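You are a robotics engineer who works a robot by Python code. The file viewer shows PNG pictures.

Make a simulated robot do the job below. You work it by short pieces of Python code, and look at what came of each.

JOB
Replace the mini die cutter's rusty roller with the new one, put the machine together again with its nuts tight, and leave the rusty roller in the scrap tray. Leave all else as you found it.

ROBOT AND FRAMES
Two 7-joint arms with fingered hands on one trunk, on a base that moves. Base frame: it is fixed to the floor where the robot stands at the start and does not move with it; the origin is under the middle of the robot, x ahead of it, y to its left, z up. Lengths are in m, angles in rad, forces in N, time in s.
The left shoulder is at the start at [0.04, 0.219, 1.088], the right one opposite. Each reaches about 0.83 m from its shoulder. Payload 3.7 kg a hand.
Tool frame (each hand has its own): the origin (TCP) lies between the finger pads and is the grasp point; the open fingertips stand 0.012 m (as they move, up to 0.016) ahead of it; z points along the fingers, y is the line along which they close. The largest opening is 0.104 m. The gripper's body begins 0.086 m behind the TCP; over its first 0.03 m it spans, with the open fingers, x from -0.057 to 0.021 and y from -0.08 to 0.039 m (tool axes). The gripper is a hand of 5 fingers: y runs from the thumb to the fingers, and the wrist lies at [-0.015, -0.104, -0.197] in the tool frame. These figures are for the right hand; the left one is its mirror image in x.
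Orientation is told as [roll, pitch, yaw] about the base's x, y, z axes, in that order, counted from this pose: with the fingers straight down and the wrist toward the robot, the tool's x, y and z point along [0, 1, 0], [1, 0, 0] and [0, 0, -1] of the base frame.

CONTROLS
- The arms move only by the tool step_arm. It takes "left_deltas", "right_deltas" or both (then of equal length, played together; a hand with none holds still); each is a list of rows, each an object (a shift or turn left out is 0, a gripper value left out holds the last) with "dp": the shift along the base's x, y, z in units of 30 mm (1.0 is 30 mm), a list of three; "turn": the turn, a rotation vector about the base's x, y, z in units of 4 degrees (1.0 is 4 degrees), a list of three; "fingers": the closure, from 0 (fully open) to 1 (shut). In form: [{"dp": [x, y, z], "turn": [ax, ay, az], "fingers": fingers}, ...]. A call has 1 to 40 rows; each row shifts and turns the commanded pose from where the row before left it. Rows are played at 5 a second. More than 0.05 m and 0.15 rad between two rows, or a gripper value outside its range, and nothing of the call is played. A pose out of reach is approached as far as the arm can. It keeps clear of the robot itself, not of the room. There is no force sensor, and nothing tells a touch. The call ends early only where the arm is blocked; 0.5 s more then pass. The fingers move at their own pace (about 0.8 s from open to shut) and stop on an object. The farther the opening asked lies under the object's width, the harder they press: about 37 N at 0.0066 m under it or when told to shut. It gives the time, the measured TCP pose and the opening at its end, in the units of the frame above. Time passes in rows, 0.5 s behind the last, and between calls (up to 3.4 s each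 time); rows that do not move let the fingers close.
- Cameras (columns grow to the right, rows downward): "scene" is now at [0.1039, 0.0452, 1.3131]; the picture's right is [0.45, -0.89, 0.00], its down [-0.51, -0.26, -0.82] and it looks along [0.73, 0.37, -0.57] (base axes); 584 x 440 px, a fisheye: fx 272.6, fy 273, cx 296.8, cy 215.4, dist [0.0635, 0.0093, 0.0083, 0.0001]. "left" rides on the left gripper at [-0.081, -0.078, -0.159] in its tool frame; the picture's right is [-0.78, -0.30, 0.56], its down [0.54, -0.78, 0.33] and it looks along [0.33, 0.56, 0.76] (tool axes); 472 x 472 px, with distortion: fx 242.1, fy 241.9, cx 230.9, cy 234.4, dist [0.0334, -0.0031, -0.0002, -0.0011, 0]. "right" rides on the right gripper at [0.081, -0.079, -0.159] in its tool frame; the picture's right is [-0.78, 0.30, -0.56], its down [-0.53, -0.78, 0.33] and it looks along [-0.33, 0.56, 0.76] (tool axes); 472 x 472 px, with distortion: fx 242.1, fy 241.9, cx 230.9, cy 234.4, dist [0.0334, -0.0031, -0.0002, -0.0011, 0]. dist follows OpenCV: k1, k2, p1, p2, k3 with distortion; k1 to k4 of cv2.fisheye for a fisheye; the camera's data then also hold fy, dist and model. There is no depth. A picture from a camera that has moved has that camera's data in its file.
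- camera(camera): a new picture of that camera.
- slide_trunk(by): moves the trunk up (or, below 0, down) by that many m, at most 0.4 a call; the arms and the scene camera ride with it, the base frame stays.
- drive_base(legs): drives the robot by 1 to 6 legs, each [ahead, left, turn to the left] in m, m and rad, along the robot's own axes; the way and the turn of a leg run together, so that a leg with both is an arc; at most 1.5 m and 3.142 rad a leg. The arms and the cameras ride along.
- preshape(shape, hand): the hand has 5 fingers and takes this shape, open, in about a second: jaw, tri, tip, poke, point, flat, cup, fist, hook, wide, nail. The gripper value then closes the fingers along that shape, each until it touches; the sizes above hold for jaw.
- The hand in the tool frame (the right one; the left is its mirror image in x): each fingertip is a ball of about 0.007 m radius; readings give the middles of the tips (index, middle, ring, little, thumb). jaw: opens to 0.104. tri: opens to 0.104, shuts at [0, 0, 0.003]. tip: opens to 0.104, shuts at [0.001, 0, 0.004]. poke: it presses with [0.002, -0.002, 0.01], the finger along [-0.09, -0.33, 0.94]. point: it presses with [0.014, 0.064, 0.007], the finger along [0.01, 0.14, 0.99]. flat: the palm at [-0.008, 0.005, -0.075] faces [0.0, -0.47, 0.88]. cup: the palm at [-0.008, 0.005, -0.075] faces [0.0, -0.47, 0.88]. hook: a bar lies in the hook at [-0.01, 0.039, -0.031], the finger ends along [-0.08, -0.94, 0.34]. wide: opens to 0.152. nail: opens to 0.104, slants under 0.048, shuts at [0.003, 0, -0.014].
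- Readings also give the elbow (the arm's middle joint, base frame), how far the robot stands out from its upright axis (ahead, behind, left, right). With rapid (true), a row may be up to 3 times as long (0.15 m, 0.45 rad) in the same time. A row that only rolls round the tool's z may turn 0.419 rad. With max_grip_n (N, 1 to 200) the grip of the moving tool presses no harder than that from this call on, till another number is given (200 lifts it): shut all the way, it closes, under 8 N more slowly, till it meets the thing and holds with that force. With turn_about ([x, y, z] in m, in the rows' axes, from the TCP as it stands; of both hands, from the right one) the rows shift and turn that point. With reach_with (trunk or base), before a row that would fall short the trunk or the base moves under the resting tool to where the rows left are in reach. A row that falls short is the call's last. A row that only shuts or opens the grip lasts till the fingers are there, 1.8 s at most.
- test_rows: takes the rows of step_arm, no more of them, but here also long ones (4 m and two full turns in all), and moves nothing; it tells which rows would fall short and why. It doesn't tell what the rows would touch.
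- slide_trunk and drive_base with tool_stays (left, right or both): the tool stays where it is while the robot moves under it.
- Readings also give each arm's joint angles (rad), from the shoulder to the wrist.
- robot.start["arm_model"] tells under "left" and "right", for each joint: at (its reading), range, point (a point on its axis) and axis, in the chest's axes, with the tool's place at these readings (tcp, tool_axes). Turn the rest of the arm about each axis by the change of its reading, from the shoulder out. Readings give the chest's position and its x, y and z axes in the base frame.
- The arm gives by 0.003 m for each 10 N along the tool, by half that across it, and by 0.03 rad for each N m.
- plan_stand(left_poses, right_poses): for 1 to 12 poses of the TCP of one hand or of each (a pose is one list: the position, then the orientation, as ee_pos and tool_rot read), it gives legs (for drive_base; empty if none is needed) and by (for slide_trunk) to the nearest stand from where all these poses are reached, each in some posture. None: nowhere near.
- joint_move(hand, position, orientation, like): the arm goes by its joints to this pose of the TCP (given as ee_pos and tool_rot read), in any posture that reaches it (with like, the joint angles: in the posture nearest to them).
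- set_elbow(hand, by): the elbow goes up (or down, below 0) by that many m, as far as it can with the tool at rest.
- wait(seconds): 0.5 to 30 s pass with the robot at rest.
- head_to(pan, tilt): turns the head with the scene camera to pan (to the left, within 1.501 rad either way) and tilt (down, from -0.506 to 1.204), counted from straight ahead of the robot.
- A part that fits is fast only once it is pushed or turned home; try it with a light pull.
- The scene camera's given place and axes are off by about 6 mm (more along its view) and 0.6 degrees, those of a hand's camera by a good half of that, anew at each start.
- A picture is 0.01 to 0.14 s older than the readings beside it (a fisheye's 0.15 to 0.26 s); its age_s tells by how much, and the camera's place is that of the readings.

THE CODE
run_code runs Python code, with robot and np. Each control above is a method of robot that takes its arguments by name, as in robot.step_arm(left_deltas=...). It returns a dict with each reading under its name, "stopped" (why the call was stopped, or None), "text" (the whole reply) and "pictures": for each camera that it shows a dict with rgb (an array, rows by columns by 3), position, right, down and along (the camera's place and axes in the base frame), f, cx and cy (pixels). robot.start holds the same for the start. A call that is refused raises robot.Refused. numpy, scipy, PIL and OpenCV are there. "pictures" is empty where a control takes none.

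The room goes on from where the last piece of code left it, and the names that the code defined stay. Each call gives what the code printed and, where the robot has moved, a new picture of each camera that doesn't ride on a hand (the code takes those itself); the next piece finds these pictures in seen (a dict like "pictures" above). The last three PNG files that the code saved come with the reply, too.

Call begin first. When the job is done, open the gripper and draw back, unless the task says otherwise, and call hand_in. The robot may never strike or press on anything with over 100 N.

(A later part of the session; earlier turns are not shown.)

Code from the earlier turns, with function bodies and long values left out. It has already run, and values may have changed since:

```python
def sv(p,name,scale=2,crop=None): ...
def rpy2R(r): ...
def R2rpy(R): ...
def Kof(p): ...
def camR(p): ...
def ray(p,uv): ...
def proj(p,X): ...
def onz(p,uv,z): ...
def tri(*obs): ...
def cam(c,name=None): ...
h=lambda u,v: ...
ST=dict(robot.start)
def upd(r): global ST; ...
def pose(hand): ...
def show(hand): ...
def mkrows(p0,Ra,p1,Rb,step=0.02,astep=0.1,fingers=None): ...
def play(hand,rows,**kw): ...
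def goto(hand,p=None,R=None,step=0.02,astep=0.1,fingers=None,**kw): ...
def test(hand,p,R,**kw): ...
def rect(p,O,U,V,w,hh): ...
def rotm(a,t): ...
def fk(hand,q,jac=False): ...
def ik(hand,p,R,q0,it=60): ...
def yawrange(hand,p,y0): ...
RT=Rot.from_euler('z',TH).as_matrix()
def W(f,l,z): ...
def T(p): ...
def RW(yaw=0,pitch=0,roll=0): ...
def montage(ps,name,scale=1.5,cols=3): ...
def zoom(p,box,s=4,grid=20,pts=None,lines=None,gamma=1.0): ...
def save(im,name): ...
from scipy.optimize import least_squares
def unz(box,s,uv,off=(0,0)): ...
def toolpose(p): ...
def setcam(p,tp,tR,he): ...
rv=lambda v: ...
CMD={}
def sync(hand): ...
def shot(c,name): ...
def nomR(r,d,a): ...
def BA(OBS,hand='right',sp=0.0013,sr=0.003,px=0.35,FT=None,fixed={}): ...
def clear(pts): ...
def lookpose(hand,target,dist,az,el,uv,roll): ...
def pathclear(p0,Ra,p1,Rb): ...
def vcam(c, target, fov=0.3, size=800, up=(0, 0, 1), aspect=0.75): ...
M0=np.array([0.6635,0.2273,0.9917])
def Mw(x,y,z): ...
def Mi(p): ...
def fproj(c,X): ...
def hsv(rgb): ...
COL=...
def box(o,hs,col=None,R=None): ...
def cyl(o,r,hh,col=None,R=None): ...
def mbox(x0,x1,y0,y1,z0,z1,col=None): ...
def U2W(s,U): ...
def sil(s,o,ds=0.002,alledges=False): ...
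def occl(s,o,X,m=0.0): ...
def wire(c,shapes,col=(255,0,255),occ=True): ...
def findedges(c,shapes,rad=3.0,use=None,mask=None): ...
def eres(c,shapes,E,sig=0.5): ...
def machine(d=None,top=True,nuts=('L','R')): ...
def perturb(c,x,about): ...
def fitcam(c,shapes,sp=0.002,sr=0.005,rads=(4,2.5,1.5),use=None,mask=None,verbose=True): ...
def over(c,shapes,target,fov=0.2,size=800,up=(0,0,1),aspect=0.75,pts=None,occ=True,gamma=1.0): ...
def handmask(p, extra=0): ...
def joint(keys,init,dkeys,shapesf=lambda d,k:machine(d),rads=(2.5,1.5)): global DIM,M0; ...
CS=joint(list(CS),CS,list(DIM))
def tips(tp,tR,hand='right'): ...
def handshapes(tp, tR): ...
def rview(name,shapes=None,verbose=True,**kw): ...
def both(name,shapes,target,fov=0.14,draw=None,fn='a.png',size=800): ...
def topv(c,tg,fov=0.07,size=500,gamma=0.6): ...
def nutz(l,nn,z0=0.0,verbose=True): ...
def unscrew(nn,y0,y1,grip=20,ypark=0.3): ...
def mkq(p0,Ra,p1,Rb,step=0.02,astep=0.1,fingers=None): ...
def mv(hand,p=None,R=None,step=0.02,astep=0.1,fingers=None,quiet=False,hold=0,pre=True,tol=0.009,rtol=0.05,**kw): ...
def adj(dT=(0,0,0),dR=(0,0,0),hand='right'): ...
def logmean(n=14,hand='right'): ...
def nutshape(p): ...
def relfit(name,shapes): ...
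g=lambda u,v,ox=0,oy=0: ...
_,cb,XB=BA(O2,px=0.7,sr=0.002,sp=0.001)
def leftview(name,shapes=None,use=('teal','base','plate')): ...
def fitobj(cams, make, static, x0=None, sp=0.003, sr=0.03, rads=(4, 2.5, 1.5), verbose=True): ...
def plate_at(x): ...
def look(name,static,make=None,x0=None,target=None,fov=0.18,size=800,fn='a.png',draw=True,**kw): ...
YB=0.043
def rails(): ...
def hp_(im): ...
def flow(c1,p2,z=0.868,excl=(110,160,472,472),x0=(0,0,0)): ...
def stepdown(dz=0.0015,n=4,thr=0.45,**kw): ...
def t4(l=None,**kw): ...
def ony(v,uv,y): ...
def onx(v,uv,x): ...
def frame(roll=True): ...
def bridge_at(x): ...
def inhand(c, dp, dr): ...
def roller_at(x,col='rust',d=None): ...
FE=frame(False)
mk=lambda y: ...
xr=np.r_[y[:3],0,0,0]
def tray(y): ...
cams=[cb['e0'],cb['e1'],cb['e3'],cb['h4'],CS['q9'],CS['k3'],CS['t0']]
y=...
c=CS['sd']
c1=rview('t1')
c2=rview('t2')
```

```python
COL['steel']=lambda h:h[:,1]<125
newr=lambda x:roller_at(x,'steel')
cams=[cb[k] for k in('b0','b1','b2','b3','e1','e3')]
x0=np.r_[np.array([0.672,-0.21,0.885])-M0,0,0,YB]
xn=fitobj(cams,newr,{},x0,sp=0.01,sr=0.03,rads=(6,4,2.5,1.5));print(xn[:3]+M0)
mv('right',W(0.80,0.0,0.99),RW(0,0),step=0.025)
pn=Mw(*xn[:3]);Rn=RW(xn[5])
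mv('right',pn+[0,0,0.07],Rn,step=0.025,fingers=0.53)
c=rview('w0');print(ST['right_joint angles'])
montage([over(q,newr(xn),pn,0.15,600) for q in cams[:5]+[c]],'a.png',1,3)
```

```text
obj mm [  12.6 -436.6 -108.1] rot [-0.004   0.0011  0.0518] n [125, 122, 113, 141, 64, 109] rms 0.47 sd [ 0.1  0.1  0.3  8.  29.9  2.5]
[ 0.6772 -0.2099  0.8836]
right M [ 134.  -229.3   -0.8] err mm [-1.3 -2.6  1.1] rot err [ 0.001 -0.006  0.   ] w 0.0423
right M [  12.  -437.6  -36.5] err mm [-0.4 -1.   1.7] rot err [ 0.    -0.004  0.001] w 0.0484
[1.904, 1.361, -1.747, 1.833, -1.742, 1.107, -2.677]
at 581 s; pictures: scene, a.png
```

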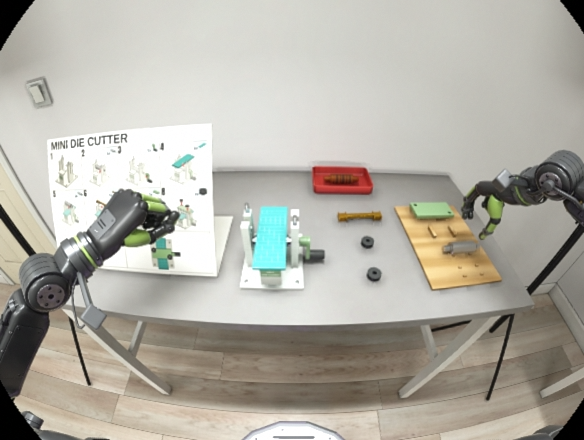

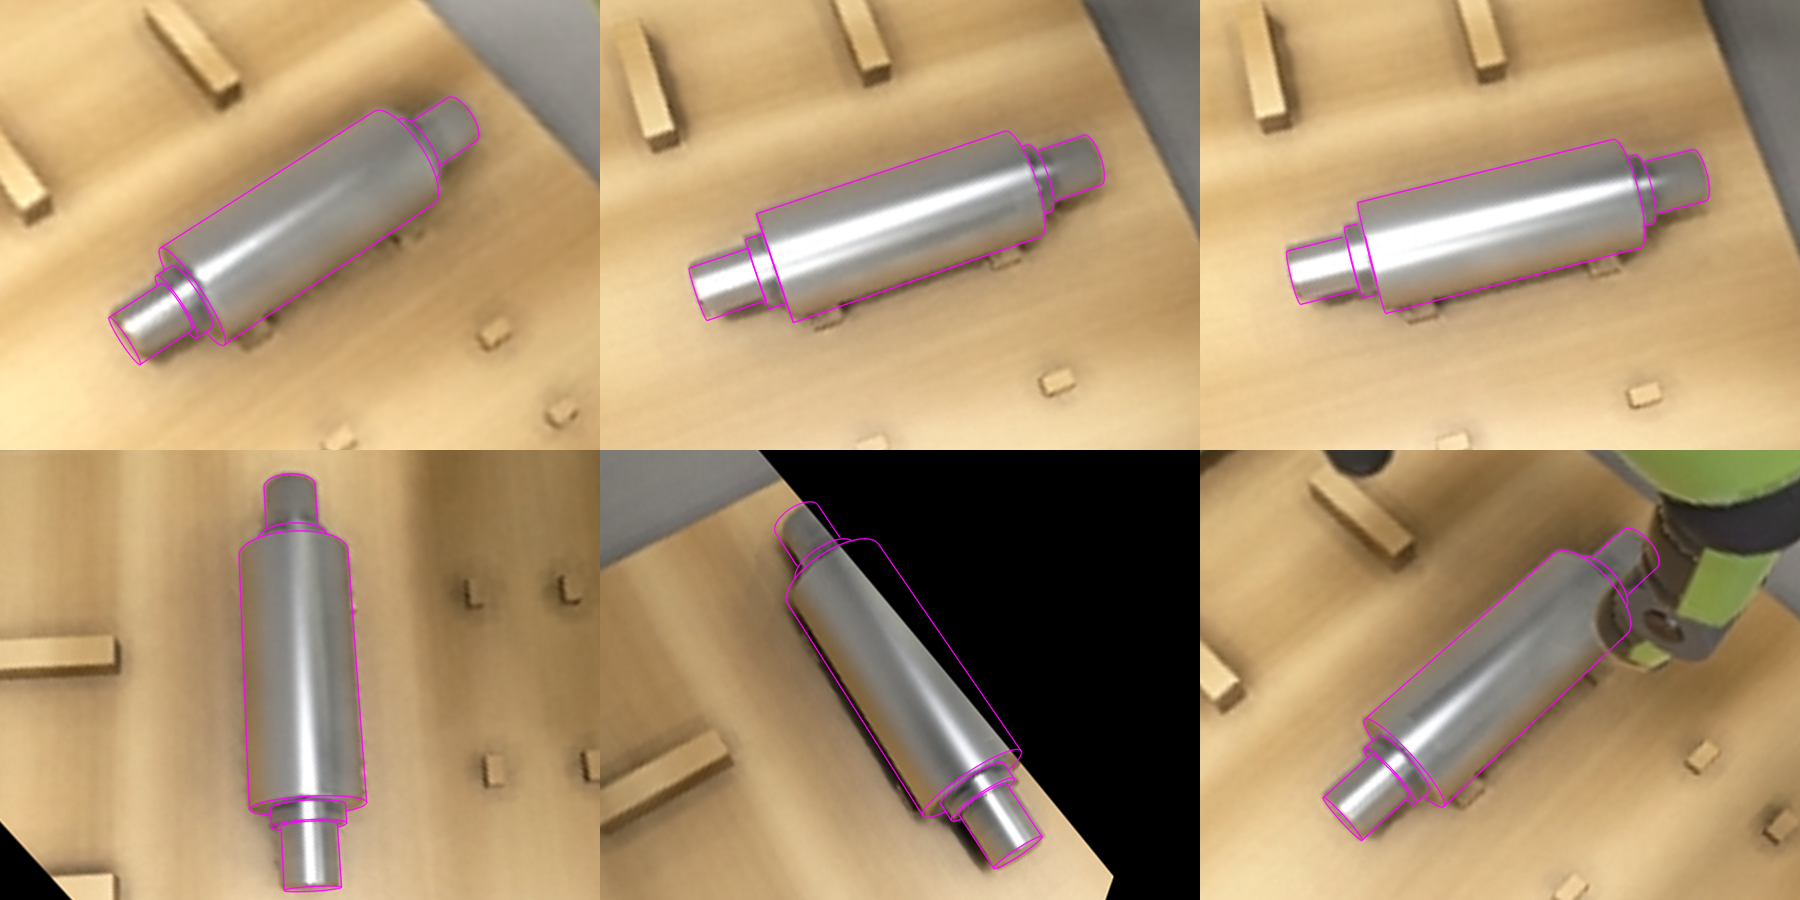

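```python
def relpart(name,make,x0,static={},sp=0.002,sr=0.015,rads=(4,2.5,1.5),fixz=None):
    c=rview(name);x0=np.array(x0,float)
    spv=np.array([sp,sp,sp if fixz is None else fixz]);srv=np.array([0.004,0.004,sr]) if fixz else sr
    x=fitobj([c],make,{**static,**handshapes(c['tp'],c['tR'])},x0,sp=spv,sr=srv,rads=rads)
    print('  part - tcp mm',np.round((x[:3]-Mi(c['tp']))*1e3,1),'hand rpy',R2rpy(RT.T@c['tR']));return c,x
mv('right',pn+[0,0,0.03],Rn,step=0.012,fingers=0.56)
c,x=relpart('w1',newr,xn,fixz=0.001)
mv('right',pn+[0,0,0.010],Rn,step=0.005)
c,x=relpart('w2',newr,xn,fixz=0.001)
save(over(c,newr(x),pn,0.15,800,pts=tips(c['tp'],c['tR'])),'a.png')
```

```text
right M [  10.9 -437.8  -77.5] err mm [-1.6 -1.1  0.6] rot err [ 0.    -0.002  0.001] w 0.0462
obj mm [  11.7 -436.3 -108.9] rot [-0.0034  0.0011  0.0451] n [94] rms 0.24 sd [0.3 0.2 0.7 4.  4.  5.1]
  part - tcp mm [  0.9   1.5 -31.4] hand rpy [ 0.    -0.002  0.053]
right M [  12.3 -439.1  -97.8] err mm [-0.2 -2.4  0.4] rot err [ 0.    -0.002  0.001] w 0.0462
obj mm [  13.  -437.  -108.1] rot [-0.0037  0.0011  0.0459] n [73] rms 0.26 sd [0.4 0.2 0.8 4.  4.  5.6]
  part - tcp mm [  0.7   2.1 -10.3] hand rpy [ 0.    -0.002  0.053]
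at 584 s; pictures: scene, a.png
```

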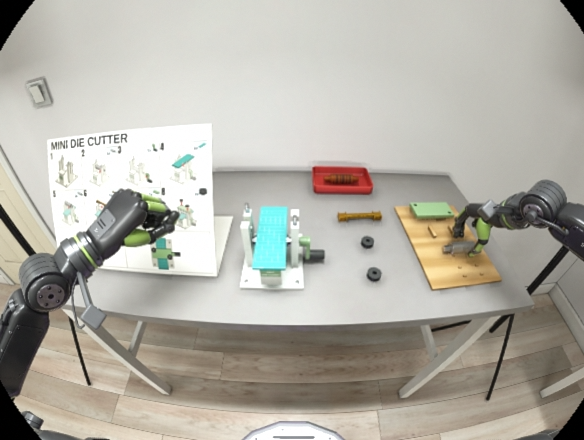

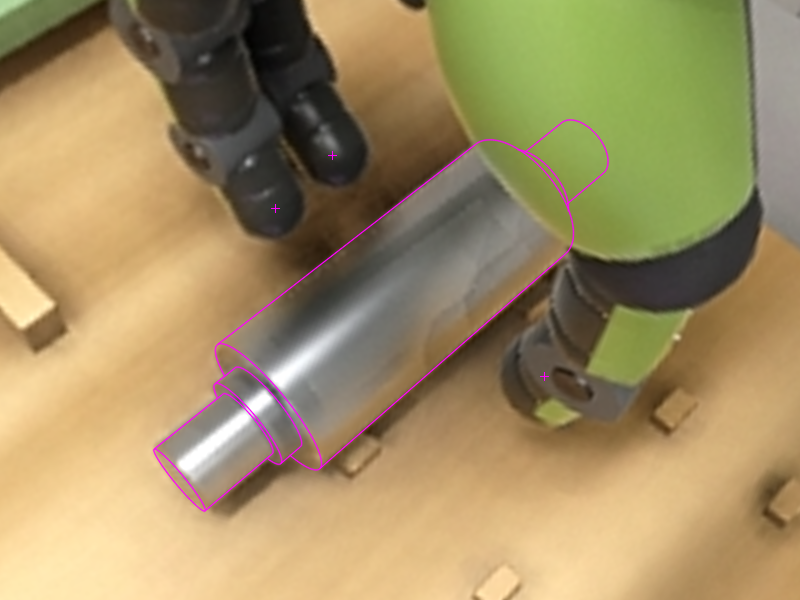

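```python
pg=pn+W(0.0003,0.0024,0)
mv('right',pg+[0,0,0.0012],RW(0.046),step=0.004)
c,x=relpart('w3',newr,xn,fixz=0.001)
mv('right',fingers=1.0,hold=3,max_grip_n=22);print(ST['right_fingertips'])
c1,x1=relpart('w4',newr,x,fixz=0.001)
mv('right',pg+[0,0,0.012],step=0.003)
mv('right',pg+[0,0,0.06],step=0.012)
c2,x2=relpart('w5',newr,np.r_[Mi(pose('right')[0])+x1[:3]-Mi(c1['tp']),x1[3:]],sp=0.001)
montage([over(c1,newr(x1),c1['tp'],0.15,700),over(c2,newr(x2),c2['tp'],0.15,700)],'a.png',1,2);print(ST['right_fingertips'])
```

```text
right M [  10.8 -435.8 -104.7] err mm [-2.2 -1.5  2.2] rot err [ 0.    -0.004  0.007] w 0.0462
obj mm [  11.6 -436.6 -108. ] rot [-0.0037  0.0011  0.0481] n [68] rms 0.28 sd [0.5 0.2 0.8 4.  4.  5.9]
  part - tcp mm [ 0.9 -0.8 -3.4] hand rpy [ 0.    -0.004  0.053]
right M [  10.9 -436.1 -104.4] err mm [-2.  -1.8  2.5] rot err [ 0.002 -0.002 -0.001] w 0.0213
[[0.0097, 0.0179, 0.0046], [-0.0075, 0.0176, 0.003], [-0.0247, -0.0064, -0.0632], [-0.0359, -0.0073, -0.0688], [-0.0002, -0.0188, 0.0029]]
obj mm [  10.6 -437.4 -108. ] rot [-0.0034  0.0011  0.0435] n [47] rms 0.3 sd [0.5 0.2 0.9 4.  4.  8.5]
  part - tcp mm [-0.3 -1.3 -3.6] hand rpy [ 0.002 -0.002  0.045]
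right M [  12.3 -435.5  -95.3] err mm [-0.6 -1.2  0.8] rot err [ 0.002 -0.002 -0.001] w 0.0212
right M [  12.8 -436.   -46.5] err mm [-0.2 -1.7  1.6] rot err [ 0.002 -0.002 -0.001] w 0.0209
obj mm [  12.3 -437.1  -50.2] rot [0.0006 0.0012 0.0396] n [53] rms 0.28 sd [ 0.5  0.2  0.8 14.  15.  10. ]
  part - tcp mm [-0.4 -1.1 -3.7] hand rpy [ 0.002 -0.002  0.045]
[[0.0097, 0.0179, 0.0046], [-0.0081, 0.0168, 0.0042], [-0.0247, -0.0051, -0.0667], [-0.0376, -0.0058, -0.071], [0.0007, -0.0188, 0.0021]]
at 591 s; pictures: scene, a.png
```

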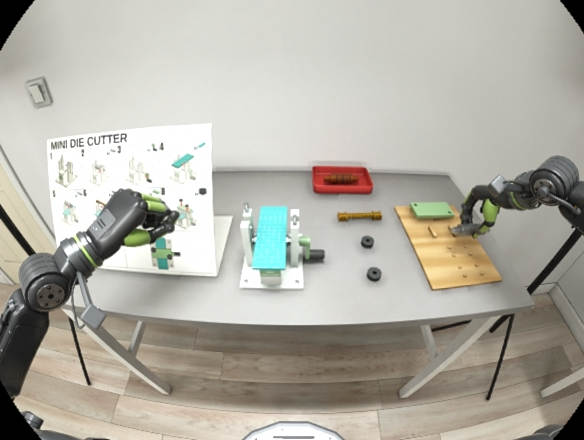

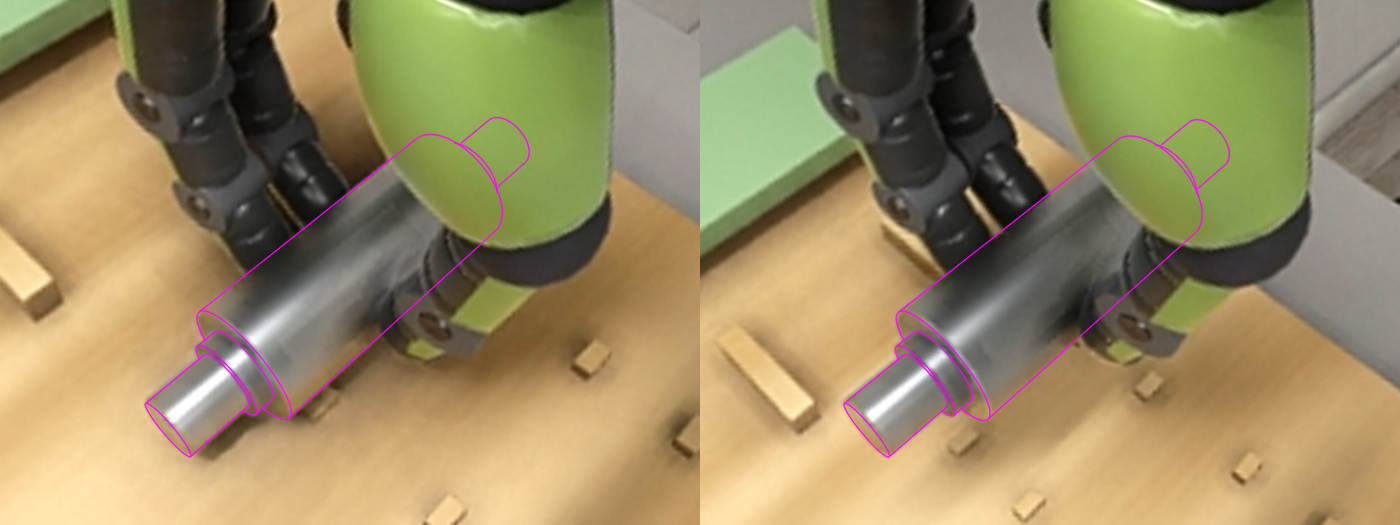

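```python
mv('right',W(0.67,-0.02,1.03),RW(0),step=0.02)
mv('right',Mw(0,0.001,0.04),RW(0),step=0.015)
anyr=lambda x:roller_at(x,'any')
c,l,x=look('x0',FE,anyr,np.r_[Mi(pose('right')[0])+[0,-0.001,-0.0037],0,0,0],fov=0.17,target=Mw(0,0,0.012),rads=(3,2,1.5))
```

```text
right M [   4.5 -248.5   38.7] err mm [-0.8 -1.9  0.4] rot err [ 0.    -0.     0.001] w 0.0213
right M [-1.5  1.6 40.1] err mm [-1.6  0.7 -0. ] rot err [ 0.    -0.     0.001] w 0.0203
fit dT mm [ 1.2 -0.5 -0.4] dR [-0.0005  0.0003 -0.    ] n [('teal', 141), ('base', 113)] rms 0.28 sd [0.19 0.22 0.38]
  tcp M mm [-0.3  1.2 39.7] rpy [-0.0005  0.0003  0.001 ] vis-cmd [-0.4  0.3 -0.4]
obj mm [-1.4 -0.4 36.9] rot [ 0.0119 -0.      0.012 ] n [58, 126] rms 0.26 sd [ 0.2  0.2  0.1  4.1 30.   5.6]
  part - tcp mm [-1.1 -1.6 -2.8]
at 598 s; pictures: scene, a.png
```

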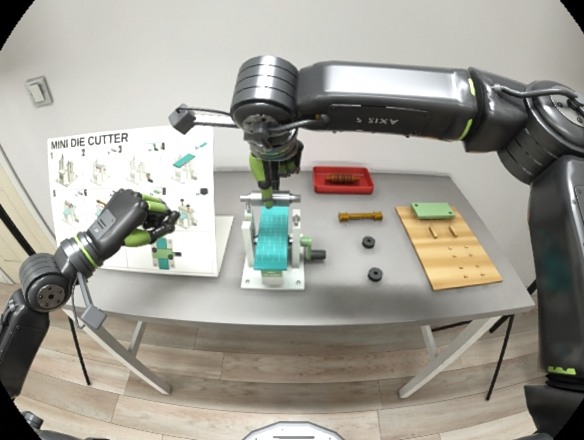

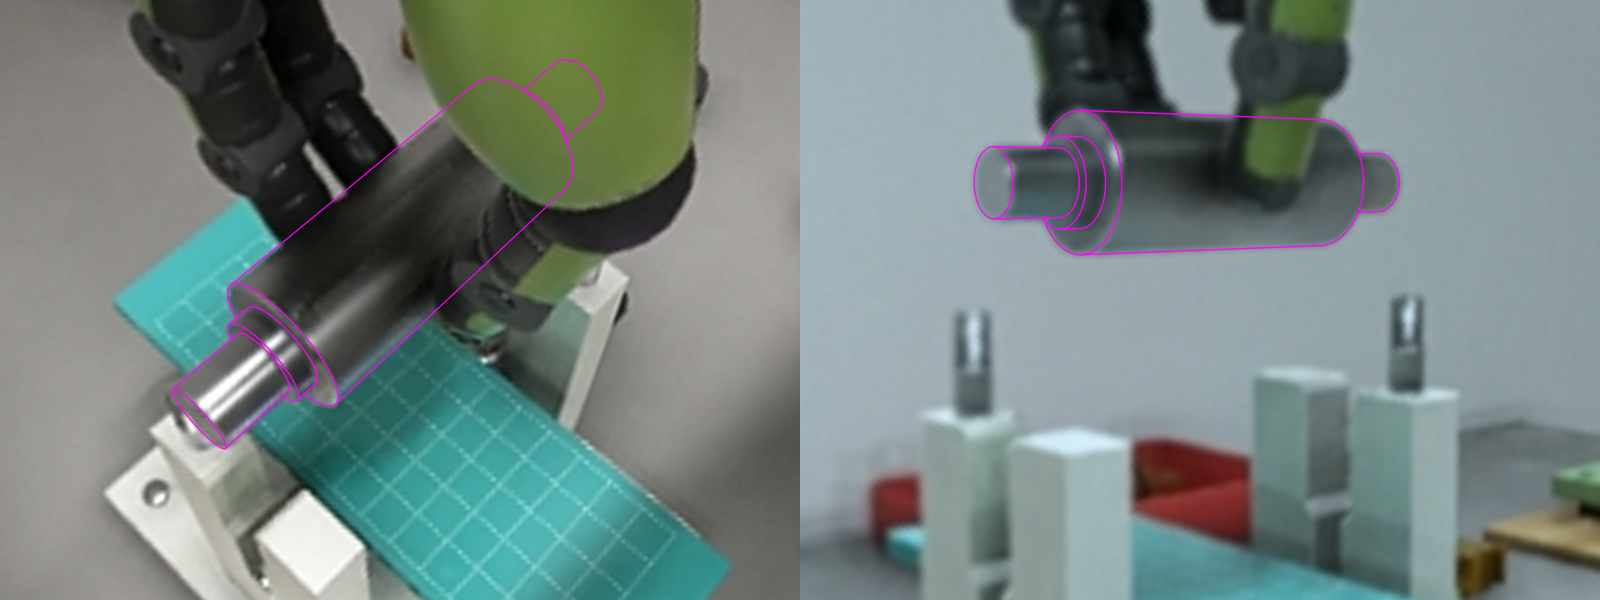

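```python
def servo(x,goal,gain=1.0,rot=(1,0,1),step=0.004,**kw):
    x=np.array(x);goal=np.array(goal,float);dR=rv(RT@((goal[3:]-x[3:])*np.array(rot)*gain));d=(goal[:3]-x[:3])*np.array([gain,gain,1])
    p0,R0_=CMD['right'];o=Mw(*x[:3])
    return mv('right',o+dR@(p0-o)+RT@d,dR@R0_,step=step,astep=0.02,**kw)
servo(x,[0,0,0.012,0,0,0])
c,l,x=look('x1',FE,anyr,[0,0,0.012,0,0,0],fn=None,rads=(2.5,2,1.5))
servo(x,[0,0,-0.001,0,0,0],gain=0.7,step=0.003)
c,l,x=look('x2',FE,anyr,[0,0,-0.001,0,0,0],fov=0.15,target=Mw(0,0,-0.008),rads=(2.5,2,1.5))
```

```text
right M [-0.1  1.4 17. ] err mm [-1.5  0.1  1.8] rot err [0.001 0.001 0.005] w 0.0209
fit dT mm [ 1.1  0.8 -1.5] dR [0.0001 0.0008 0.0001] n [('teal', 131), ('base', 116)] rms 0.21 sd [0.17 0.19 0.32]
  tcp M mm [ 1.   2.1 15.5] rpy [-0.0109  0.0018 -0.0069] vis-cmd [-0.4  0.9  0.3]
obj mm [-0.5  1.1 12.5] rot [ 0.0271 -0.     -0.0069] n [61, 113] rms 0.25 sd [ 0.2  0.2  0.2  4.8 30.   6. ]
  part - tcp mm [-1.4 -1.1 -3. ]
right M [ 0.  -0.3  4.5] err mm [-1.8 -0.9  2.8] rot err [ 0.001  0.002 -0.001] w 0.0209
fit dT mm [ 1.1  0.2 -1.9] dR [-0.0001  0.0011  0.0003] n [('teal', 124), ('base', 117)] rms 0.2 sd [0.15 0.17 0.3 ]
  tcp M mm [ 1.2 -0.1  2.6] rpy [-0.0301  0.0031 -0.0077] vis-cmd [-0.7 -0.7  0.9]
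obj mm [-0.3 -1.2 -0.4] rot [ 0.0109  0.     -0.0088] n [62, 87] rms 0.28 sd [ 0.2  0.2  0.2  6.  30.   6.8]
  part - tcp mm [-1.5 -1.1 -3. ]
at 602 s; pictures: scene, a.png
```

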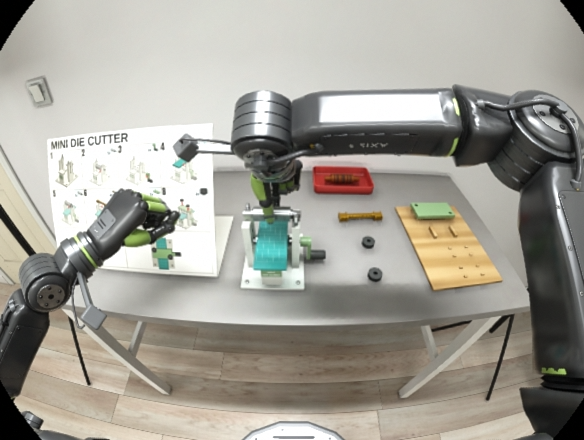

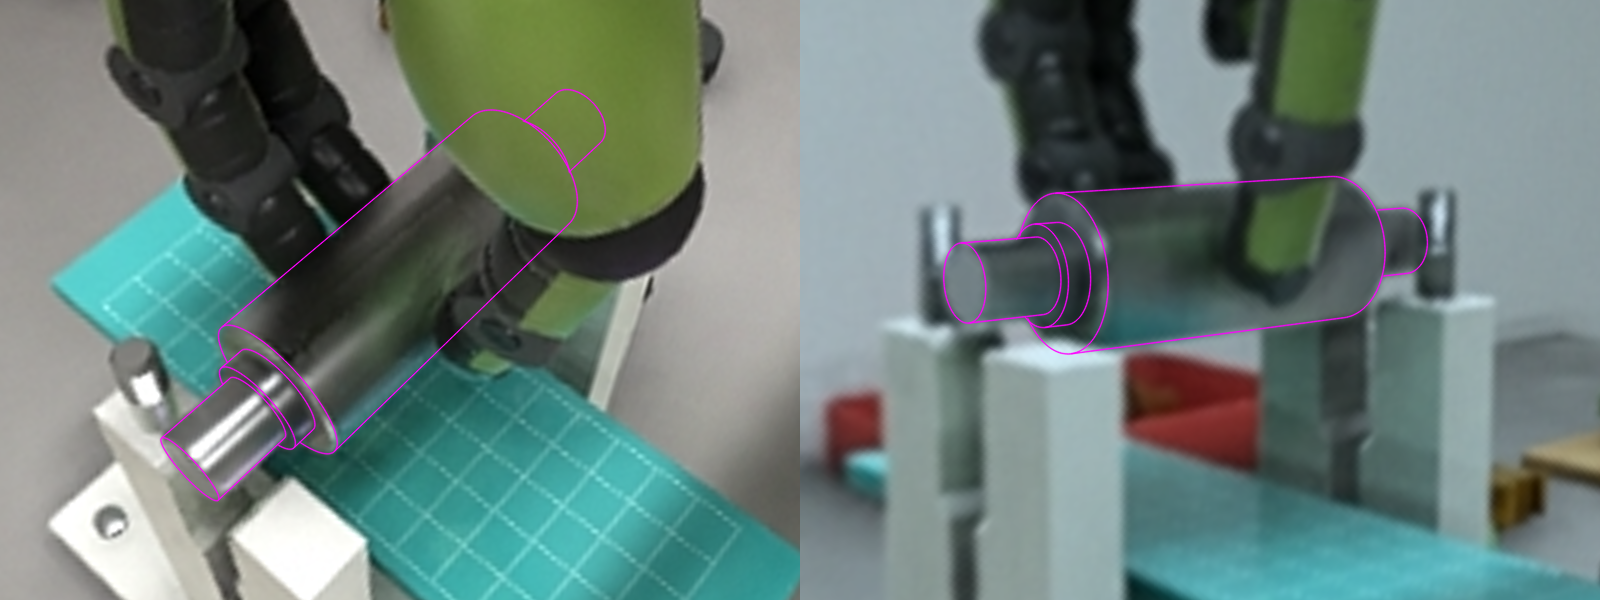

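```python
for i,z in enumerate((-0.005,-0.010,-0.018,-0.027)):
    servo(x,[0,0,z,0,0,0],gain=0.6,rot=(0.5,0,1),step=0.002)
    c,l,x=look('x%d'%(3+i),FE,anyr,[0,0,z,0.005,0,0],fov=0.15,target=Mw(0,0,-0.018),rads=(2.5,2,1.5),size=700)
    if abs(x[2]-z)>0.002 or abs(x[3])>0.05: print('not following');break
```

```text
right M [1.2 0.2 0.5] err mm [-0.9 -1.3  3.3] rot err [ 0.004 -0.004  0.002] w 0.0209
fit dT mm [ 0.6  0.5 -2. ] dR [-0.      0.0009 -0.0001] n [('teal', 122), ('base', 114)] rms 0.2 sd [0.14 0.17 0.29]
  tcp M mm [ 1.8  0.7 -1.5] rpy [-0.031  -0.0031  0.0009] vis-cmd [-0.3 -0.8  1.3]
obj mm [ 0.4 -0.7 -4.9] rot [ 0.0113  0.     -0.0033] n [56, 77] rms 0.32 sd [ 0.2  0.2  0.2  6.6 30.   7.1]
  part - tcp mm [-1.3 -1.4 -3.4]
right M [-1.3  0.5 -7.2] err mm [-3.1 -1.3  0.7] rot err [-0.003 -0.002  0.   ] w 0.021
fit dT mm [ 2.7  0.  -0.8] dR [-0.0001  0.0004 -0.    ] n [('teal', 120), ('base', 114)] rms 0.18 sd [0.13 0.16 0.27]
  tcp M mm [ 1.4  0.5 -8. ] rpy [-0.0411 -0.0016  0.001 ] vis-cmd [-0.4 -1.3 -0.1]
obj mm [ -0.2  -0.6 -11.2] rot [-0.003   0.     -0.0097] n [45, 78] rms 0.29 sd [ 0.2  0.2  0.2  6.4 30.   7.6]
  part - tcp mm [-1.6 -1.1 -3.2]
right M [ -0.2   0.7 -12.6] err mm [-2.  -1.4  2.2] rot err [-0.001  0.001  0.001] w 0.0211
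fit dT mm [ 1.8  0.7 -1.5] dR [0.0001 0.0006 0.0002] n [('teal', 121), ('base', 118)] rms 0.19 sd [0.12 0.16 0.26]
  tcp M mm [  1.6   1.3 -14. ] rpy [-0.0389  0.0016  0.0072] vis-cmd [-0.3 -0.8  0.7]
obj mm [  0.2   0.2 -17.6] rot [-0.0025  0.     -0.0057] n [36, 68] rms 0.29 sd [ 0.3  0.3  0.3  8.2 30.   8.1]
  part - tcp mm [-1.4 -1.2 -3.5]
right M [ -0.    1.9 -23.4] err mm [-1.9 -0.3  0.7] rot err [-0.001 -0.    -0.003] w 0.0211
fit dT mm [ 1.9 -0.8 -0.3] dR [0.0001 0.001  0.0004] n [('teal', 119), ('base', 113)] rms 0.19 sd [0.11 0.15 0.25]
  tcp M mm [  1.9   1.  -23.7] rpy [-0.0379  0.001   0.0074] vis-cmd [-0.  -1.1  0.4]
obj mm [  0.3   0.1 -27.3] rot [-0.0063  0.     -0.0147] n [26, 50] rms 0.35 sd [ 0.3  0.3  0.3 11.5 30.  11.1]
  part - tcp mm [-1.5 -1.  -3.5]
at 607 s; pictures: scene, a.png
```

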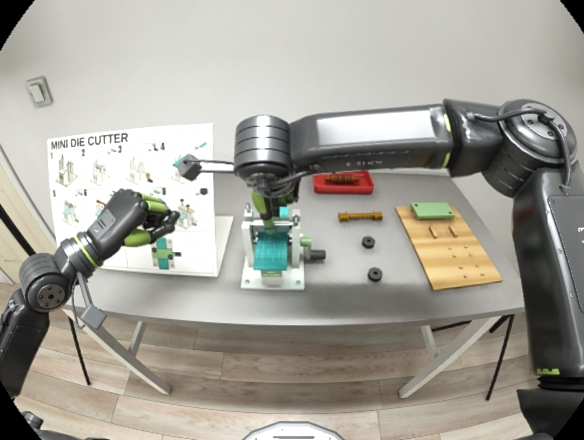

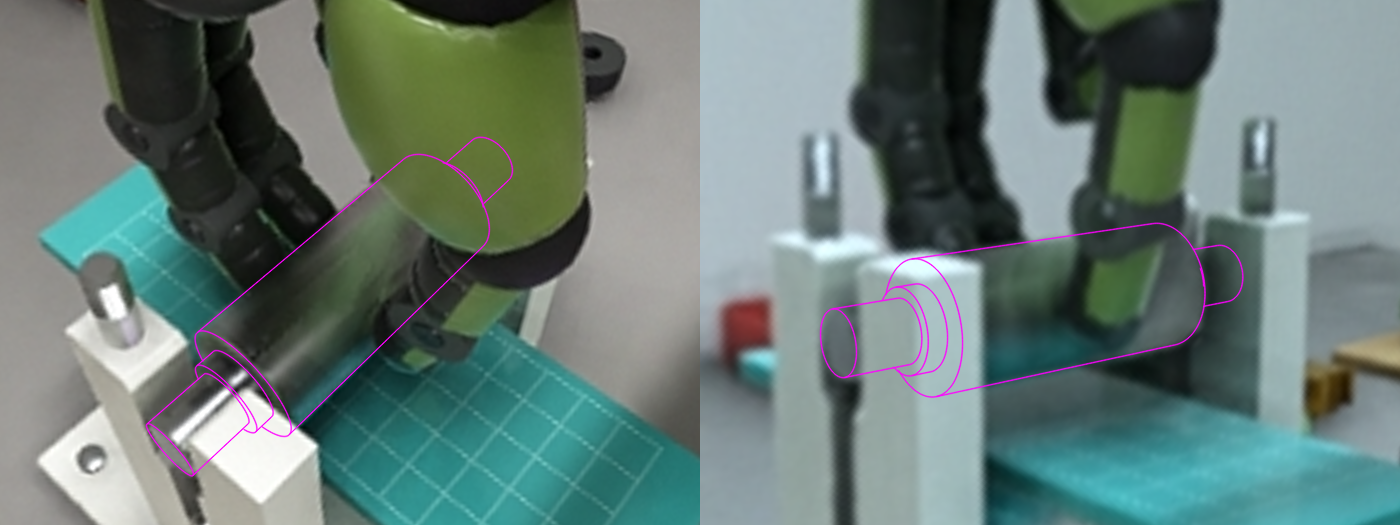

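```python
servo(x,[0,0,-0.0345,0,0,0],gain=0.5,rot=(0.5,0,0),step=0.002)
c,l,x=look('x7',FE,anyr,[0,0,-0.0345,0,0,0],fn=None,rads=(2.5,2,1.5))
mv('right',CMD['right'][0]+[0,0,(-0.0378-x[2])],step=0.0015)
c,l,x=look('x8',FE,anyr,[0,0,-0.036,0,0,0],fn=None,rads=(2.5,2,1.5))
mv('right',CMD['right'][0]+[0,0,0.0012],step=0.0015)
mv('right',fingers=0.53,hold=2)
mv('right',Mw(0.0015,0.002,0.0),RW(0),step=0.005)
mv('right',Mw(0,0,0.04),RW(0),step=0.012)
mv('right',Mw(0,-0.06,0.04),RW(0),step=0.02)
c,l,x=look('x9',FE,anyr,[0,0,-0.036,0,0,0],fov=0.15,target=Mw(0,0,-0.025),rads=(2.5,2,1.5));print('old',xr*1e3)
```

```text
right M [  1.2  -0.1 -30.8] err mm [-0.7 -2.2  0.5] rot err [-0.002 -0.001 -0.001] w 0.0211
fit dT mm [ 0.7  0.8 -0.3] dR [ 0.0001  0.0012 -0.0003] n [('teal', 117), ('base', 117)] rms 0.2 sd [0.1  0.14 0.24]
  tcp M mm [  1.9   0.6 -31.1] rpy [-0.0379  0.0002  0.0087] vis-cmd [ 0.  -1.5  0.2]
obj mm [  0.2   0.1 -34.6] rot [-0.0013  0.     -0.0135] n [26, 38] rms 0.34 sd [ 0.3  0.3  0.4 11.6 30.  10.3]
  part - tcp mm [-1.7 -0.5 -3.5]
right M [  0.1   1.1 -30.9] err mm [-1.8 -1.   3.7] rot err [-0.001 -0.002 -0.004] w 0.0211
fit dT mm [ 1.6 -0.1 -1.6] dR [-0.0001  0.0012  0.0004] n [('teal', 117), ('base', 117)] rms 0.19 sd [0.1  0.14 0.24]
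  tcp M mm [  1.8   1.  -32.5] rpy [-0.0371 -0.0008  0.0064] vis-cmd [-0.1 -1.1  2.1]
obj mm [  0.2  -0.1 -35.8] rot [ 0.0008  0.     -0.0076] n [26, 40] rms 0.32 sd [ 0.3  0.3  0.4 12.2 30.   9.8]
  part - tcp mm [-1.6 -1.1 -3.3]
right M [ -0.    0.9 -30.8] err mm [-1.9 -1.2  2.6] rot err [-0.001 -0.002 -0.004] w 0.0211
right M [  0.4   2.1 -31.5] err mm [-1.5 -0.   1.9] rot err [-0.001 -0.002 -0.003] w 0.0493
right M [1.1 2.1 1.3] err mm [-0.4  0.3  1.4] rot err [ 0.001  0.003 -0.003] w 0.0493
right M [-1.2 -0.  42.5] err mm [-1.2 -0.1  2.4] rot err [ 0.001  0.003 -0.002] w 0.0493
right M [ -0.1 -62.1  40.5] err mm [-0.2 -2.2  0.4] rot err [ 0.001  0.001 -0.002] w 0.0493
fit dT mm [ 0.1 -0.4  0.9] dR [-0.0006  0.0001 -0.0001] n [('teal', 136), ('base', 85)] rms 0.15 sd [0.29 0.17 0.36]
  tcp M mm [ -0.  -62.5  41.4] rpy [ 0.0004  0.0011 -0.0021] vis-cmd [-0.1 -2.6  1.3]
obj mm [  0.1  -0.1 -36. ] rot [0.0022 0.     0.0016] n [142, 75] rms 0.27 sd [ 0.1  0.1  0.2  8.3 30.   5.8]
  part - tcp mm [  0.2  62.4 -77.4]
old [ -0.0135   0.0677 -36.1325   0.       0.       0.    ]
at 615 s; pictures: scene, a.png
```

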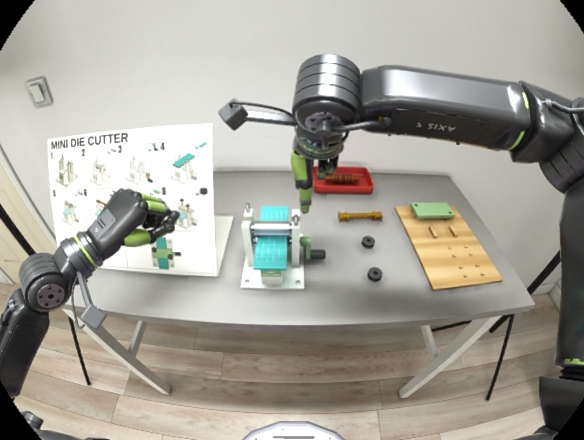

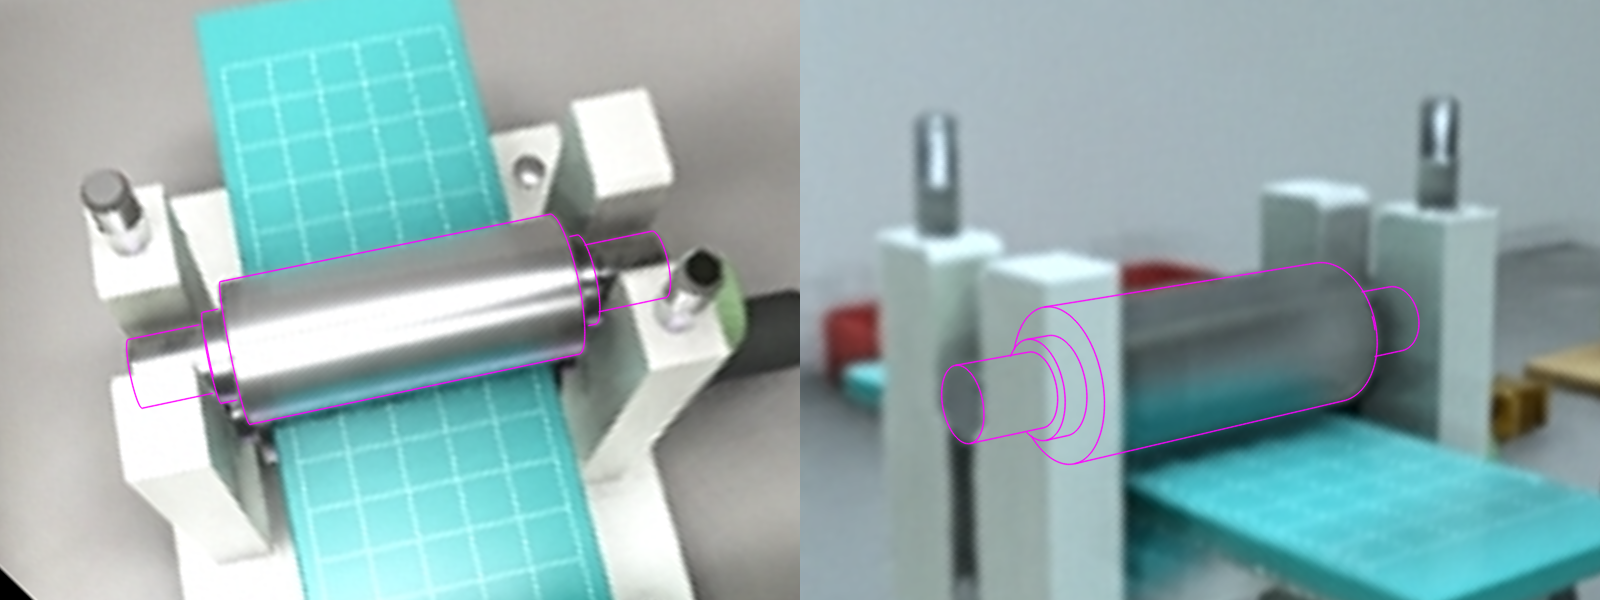

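```python
adj((-0.0003,-0.001,0.001))
xbt=np.array([0.1342,-0.2083,0.8613+0.0185-M0[2],0,0,0.06])
pb=Mw(*xbt[:3])
mv('right',pb+W(0,-0.03,0.09),RW(0.06),step=0.025,fingers=0.68)
c,x=relpart('y0',bridge_at,xbt,fixz=0.0007)
mv('right',pb+[0,0,0.03],RW(x[5]),step=0.015)
c,x=relpart('y1',bridge_at,np.r_[x[:2],xbt[2:5],x[5]],fixz=0.0007)
d=x[:3]-Mi(c['tp'])
mv('right',CMD['right'][0]+W(d[0],d[1],-0.02),RW(x[5]),step=0.006)
c,x=relpart('y2',bridge_at,np.r_[x[:2],xbt[2:5],x[5]],fixz=0.0007)
montage([over(CS['y0'],bridge_at(x),pb,0.16,700),over(c,bridge_at(x),pb,0.16,700,pts=tips(c['tp'],c['tR']))],'a.png',1,2)
```

```text
right M [ 135.  -237.8  -23. ] err mm [ 0.9  0.4 -1.1] rot err [ 0.001 -0.001  0.   ] w 0.0316
obj mm [ 135.4 -207.4 -112.2] rot [ 0.0006 -0.0002  0.0612] n [159] rms 0.28 sd [0.2 0.2 0.6 3.9 3.9 3.5]
  part - tcp mm [  0.5  30.4 -89.2] hand rpy [ 0.001 -0.001  0.06 ]
right M [ 132.1 -207.2  -81.6] err mm [-2.2  1.1  0.3] rot err [ 0.001 -0.001 -0.001] w 0.0316
obj mm [ 133.8 -207.5 -111.8] rot [0.0011 0.0002 0.0564] n [103] rms 0.32 sd [0.3 0.2 0.7 3.9 4.  5.4]
  part - tcp mm [  1.7  -0.3 -30.2] hand rpy [ 0.001 -0.001  0.06 ]
right M [ 134.6 -206.8 -102.9] err mm [-1.4  1.8 -0.9] rot err [ 0.001 -0.001  0.006] w 0.0316
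obj mm [ 133.7 -206.6 -111.6] rot [0.0013 0.0001 0.0562] n [105] rms 0.28 sd [0.3 0.2 0.6 3.9 4.  5.3]
  part - tcp mm [-0.9  0.2 -8.7] hand rpy [ 0.001 -0.001  0.062]
at 621 s; pictures: scene, a.png
```

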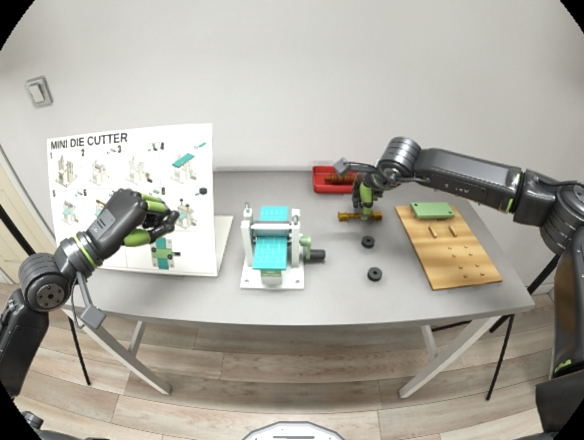

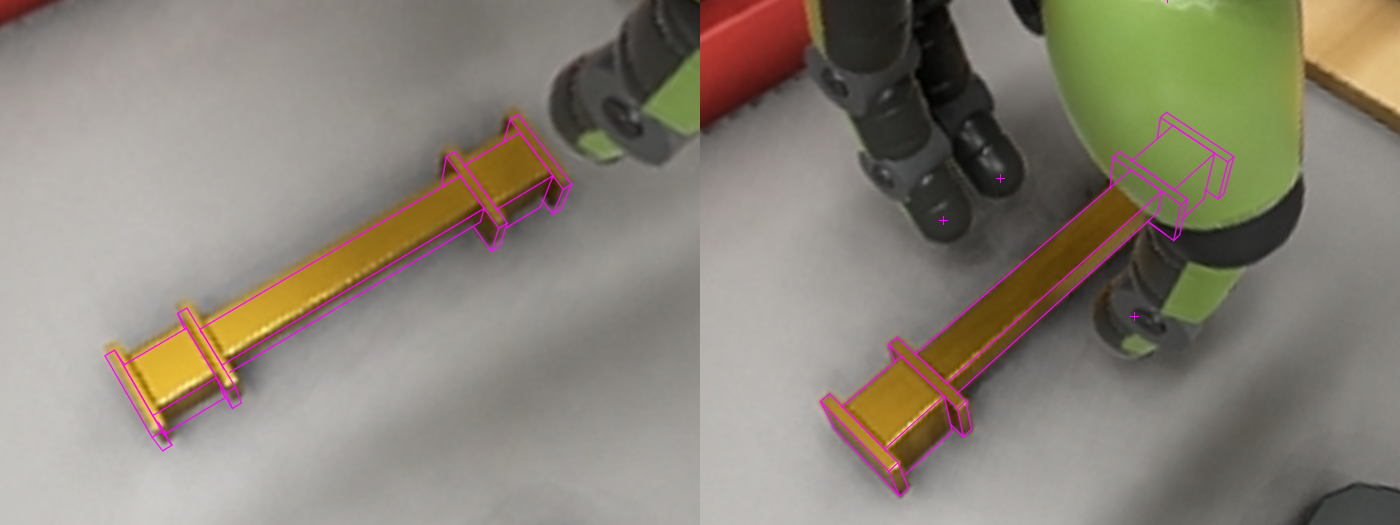

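```python
mv('right',CMD['right'][0]+W(-0.0005,0,-0.0087),RW(0.054),step=0.004)
c,x=relpart('y3',bridge_at,np.r_[x[:2],xbt[2:5],x[5]],fixz=0.0007)
mv('right',fingers=1.0,hold=3,max_grip_n=12);print(ST['right_fingertips'])
c1,x1=relpart('y4',bridge_at,x,fixz=0.0007)
mv('right',CMD['right'][0]+[0,0,0.008],step=0.003)
mv('right',CMD['right'][0]+[0,0,0.03],step=0.012)
c2,x2=relpart('y5',bridge_at,np.r_[Mi(pose('right')[0])+x1[:3]-Mi(c1['tp']),x1[3:]],sp=0.001)
montage([over(c1,bridge_at(x1),c1['tp'],0.15,700),over(c2,bridge_at(x2),c2['tp'],0.15,700)],'a.png',1,2);print(ST['right_fingertips'])
```

```text
right M [ 134.7 -207.  -111.5] err mm [-0.7  1.5 -0.8] rot err [-0.002 -0.002 -0.002] w 0.0316
obj mm [ 133.7 -206.6 -111.6] rot [ 0.0013 -0.      0.0533] n [111] rms 0.27 sd [0.3 0.2 0.6 3.9 4.  5.1]
  part - tcp mm [-1.1  0.4 -0.1] hand rpy [-0.002 -0.002  0.052]
right M [ 133.7 -208.  -110.1] err mm [-1.7  0.5  0.6] rot err [-0.002 -0.002 -0.004] w 0.0008
[[0.0084, 0.0082, 0.005], [-0.0075, 0.0087, 0.0046], [-0.0246, -0.007, -0.0618], [-0.0362, -0.0067, -0.0674], [0.0, -0.011, 0.0028]]
obj mm [ 134.8 -207.4 -111.5] rot [ 0.0015 -0.      0.0537] n [40] rms 0.45 sd [ 0.5  0.3  0.7  4.   4.  11.9]
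  part - tcp mm [ 1.1  0.6 -1.4] hand rpy [-0.002 -0.002  0.05 ]
right M [ 133.5 -208.8 -104. ] err mm [-1.9 -0.3 -1.4] rot err [-0.002  0.    -0.004] w 0.0014
right M [ 134.7 -207.4  -71.1] err mm [-0.7  1.1  1.5] rot err [-0.002 -0.002 -0.002] w 0.0014
obj mm [ 136.1 -207.6  -72.3] rot [-0.0004 -0.0006  0.0611] n [46] rms 0.5 sd [ 0.5  0.3  0.9 13.7 14.8 11.4]
  part - tcp mm [ 1.4 -0.2 -1.3] hand rpy [-0.002 -0.002  0.052]
[[0.0082, 0.0081, 0.0051], [-0.0075, 0.0087, 0.0046], [-0.0257, -0.0047, -0.0651], [-0.0361, -0.0057, -0.0703], [0.0, -0.011, 0.0028]]
at 626 s; pictures: scene, a.png
```

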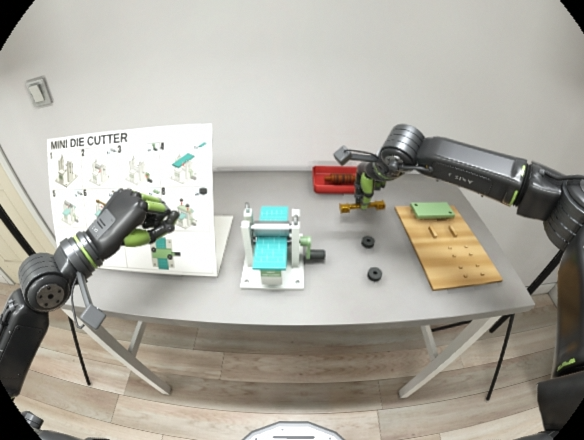

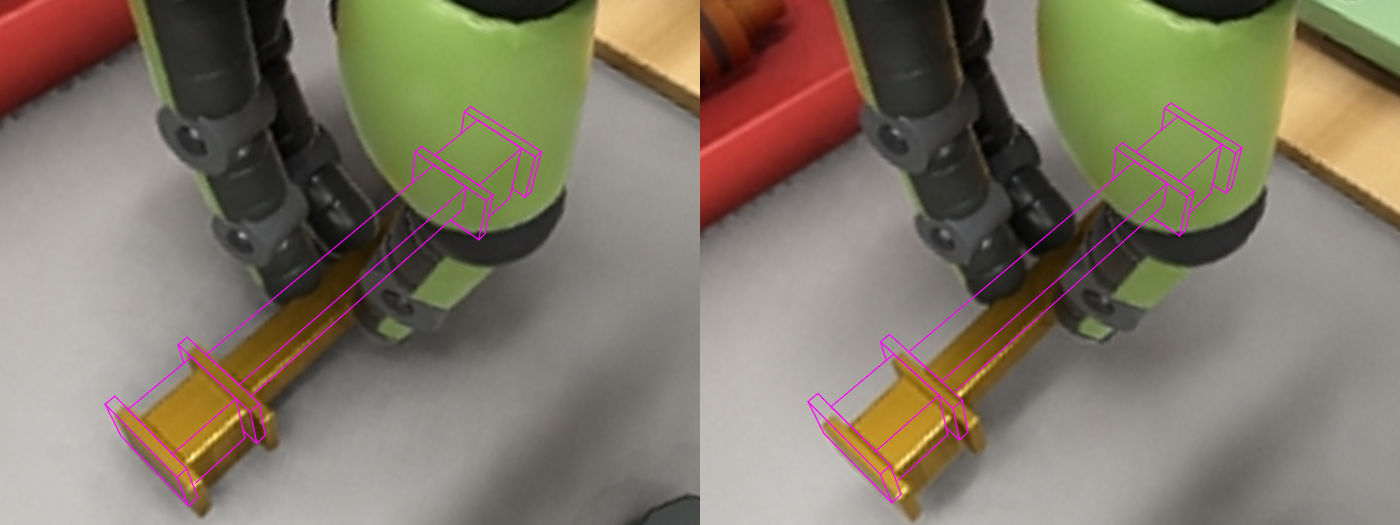

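```python
res=[]
hs=handshapes(c2['tp'],c2['tR'])
for pit in(-0.4,-0.2,0,0.2,0.4):
  for dx in(-0.003,0):
    x0=np.r_[Mi(c2['tp'])+[dx,0,-0.002],0,pit,0.08]
    xx=fitobj([c2],bridge_at,hs,x0,sp=np.array([0.003,0.002,0.002]),sr=np.array([0.05,0.2,0.05]),rads=(4,3,2,1.5),verbose=False)
    E=findedges(c2,{**hs,**bridge_at(xx)},1.5,list(bridge_at(xx)),handmask(c2));r=eres(c2,bridge_at(xx),E)
    res.append(((abs(r)<0.35).sum(),xx));print(pit,dx,res[-1][0],len(r),np.round((xx[:3]-Mi(c2['tp']))*1e3,1),xx[3:])
xx=max(res,key=lambda a:a[0])[1]
sc=cam('scene','sc')
montage([over(c2,None,c2['tp'],0.13,700,gamma=0.7),over(c2,bridge_at(xx),c2['tp'],0.13,700,gamma=0.7),over(CS['q6'],None,CS['q6']['tp'],0.13,700,gamma=0.7),over(sc,None,c2['tp'],0.2,700)],'a.png',1,2)
```

```text
-0.4 -0.003 35 80 [-1.4 -0.2 -2.8] [-0.0316 -0.4114  0.1002]
-0.4 0 39 79 [-0.9 -0.4 -3.5] [-0.0235 -0.4114  0.106 ]
-0.2 -0.003 58 81 [-2.2  0.  -1.2] [-0.0303 -0.0041  0.0854]
-0.2 0 39 77 [-1.  -0.4 -3.8] [-0.021  -0.2803  0.092 ]
0 -0.003 65 78 [-2.   0.  -1.3] [-0.0311  0.0365  0.084 ]
0 0 66 77 [-1.8 -0.  -1.7] [-0.0293  0.0454  0.0851]
0.2 -0.003 69 75 [-1.9 -0.  -1.5] [-0.0304  0.0619  0.0828]
0.2 0 68 74 [-1.7 -0.1 -1.8] [-0.0283  0.0693  0.084 ]
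0.4 -0.003 66 74 [-1.8 -0.  -1.6] [-0.0294  0.0782  0.0822]
0.4 0 67 75 [-1.5 -0.1 -2. ] [-0.0274  0.0874  0.0832]
at 626 s; pictures: a.png
```

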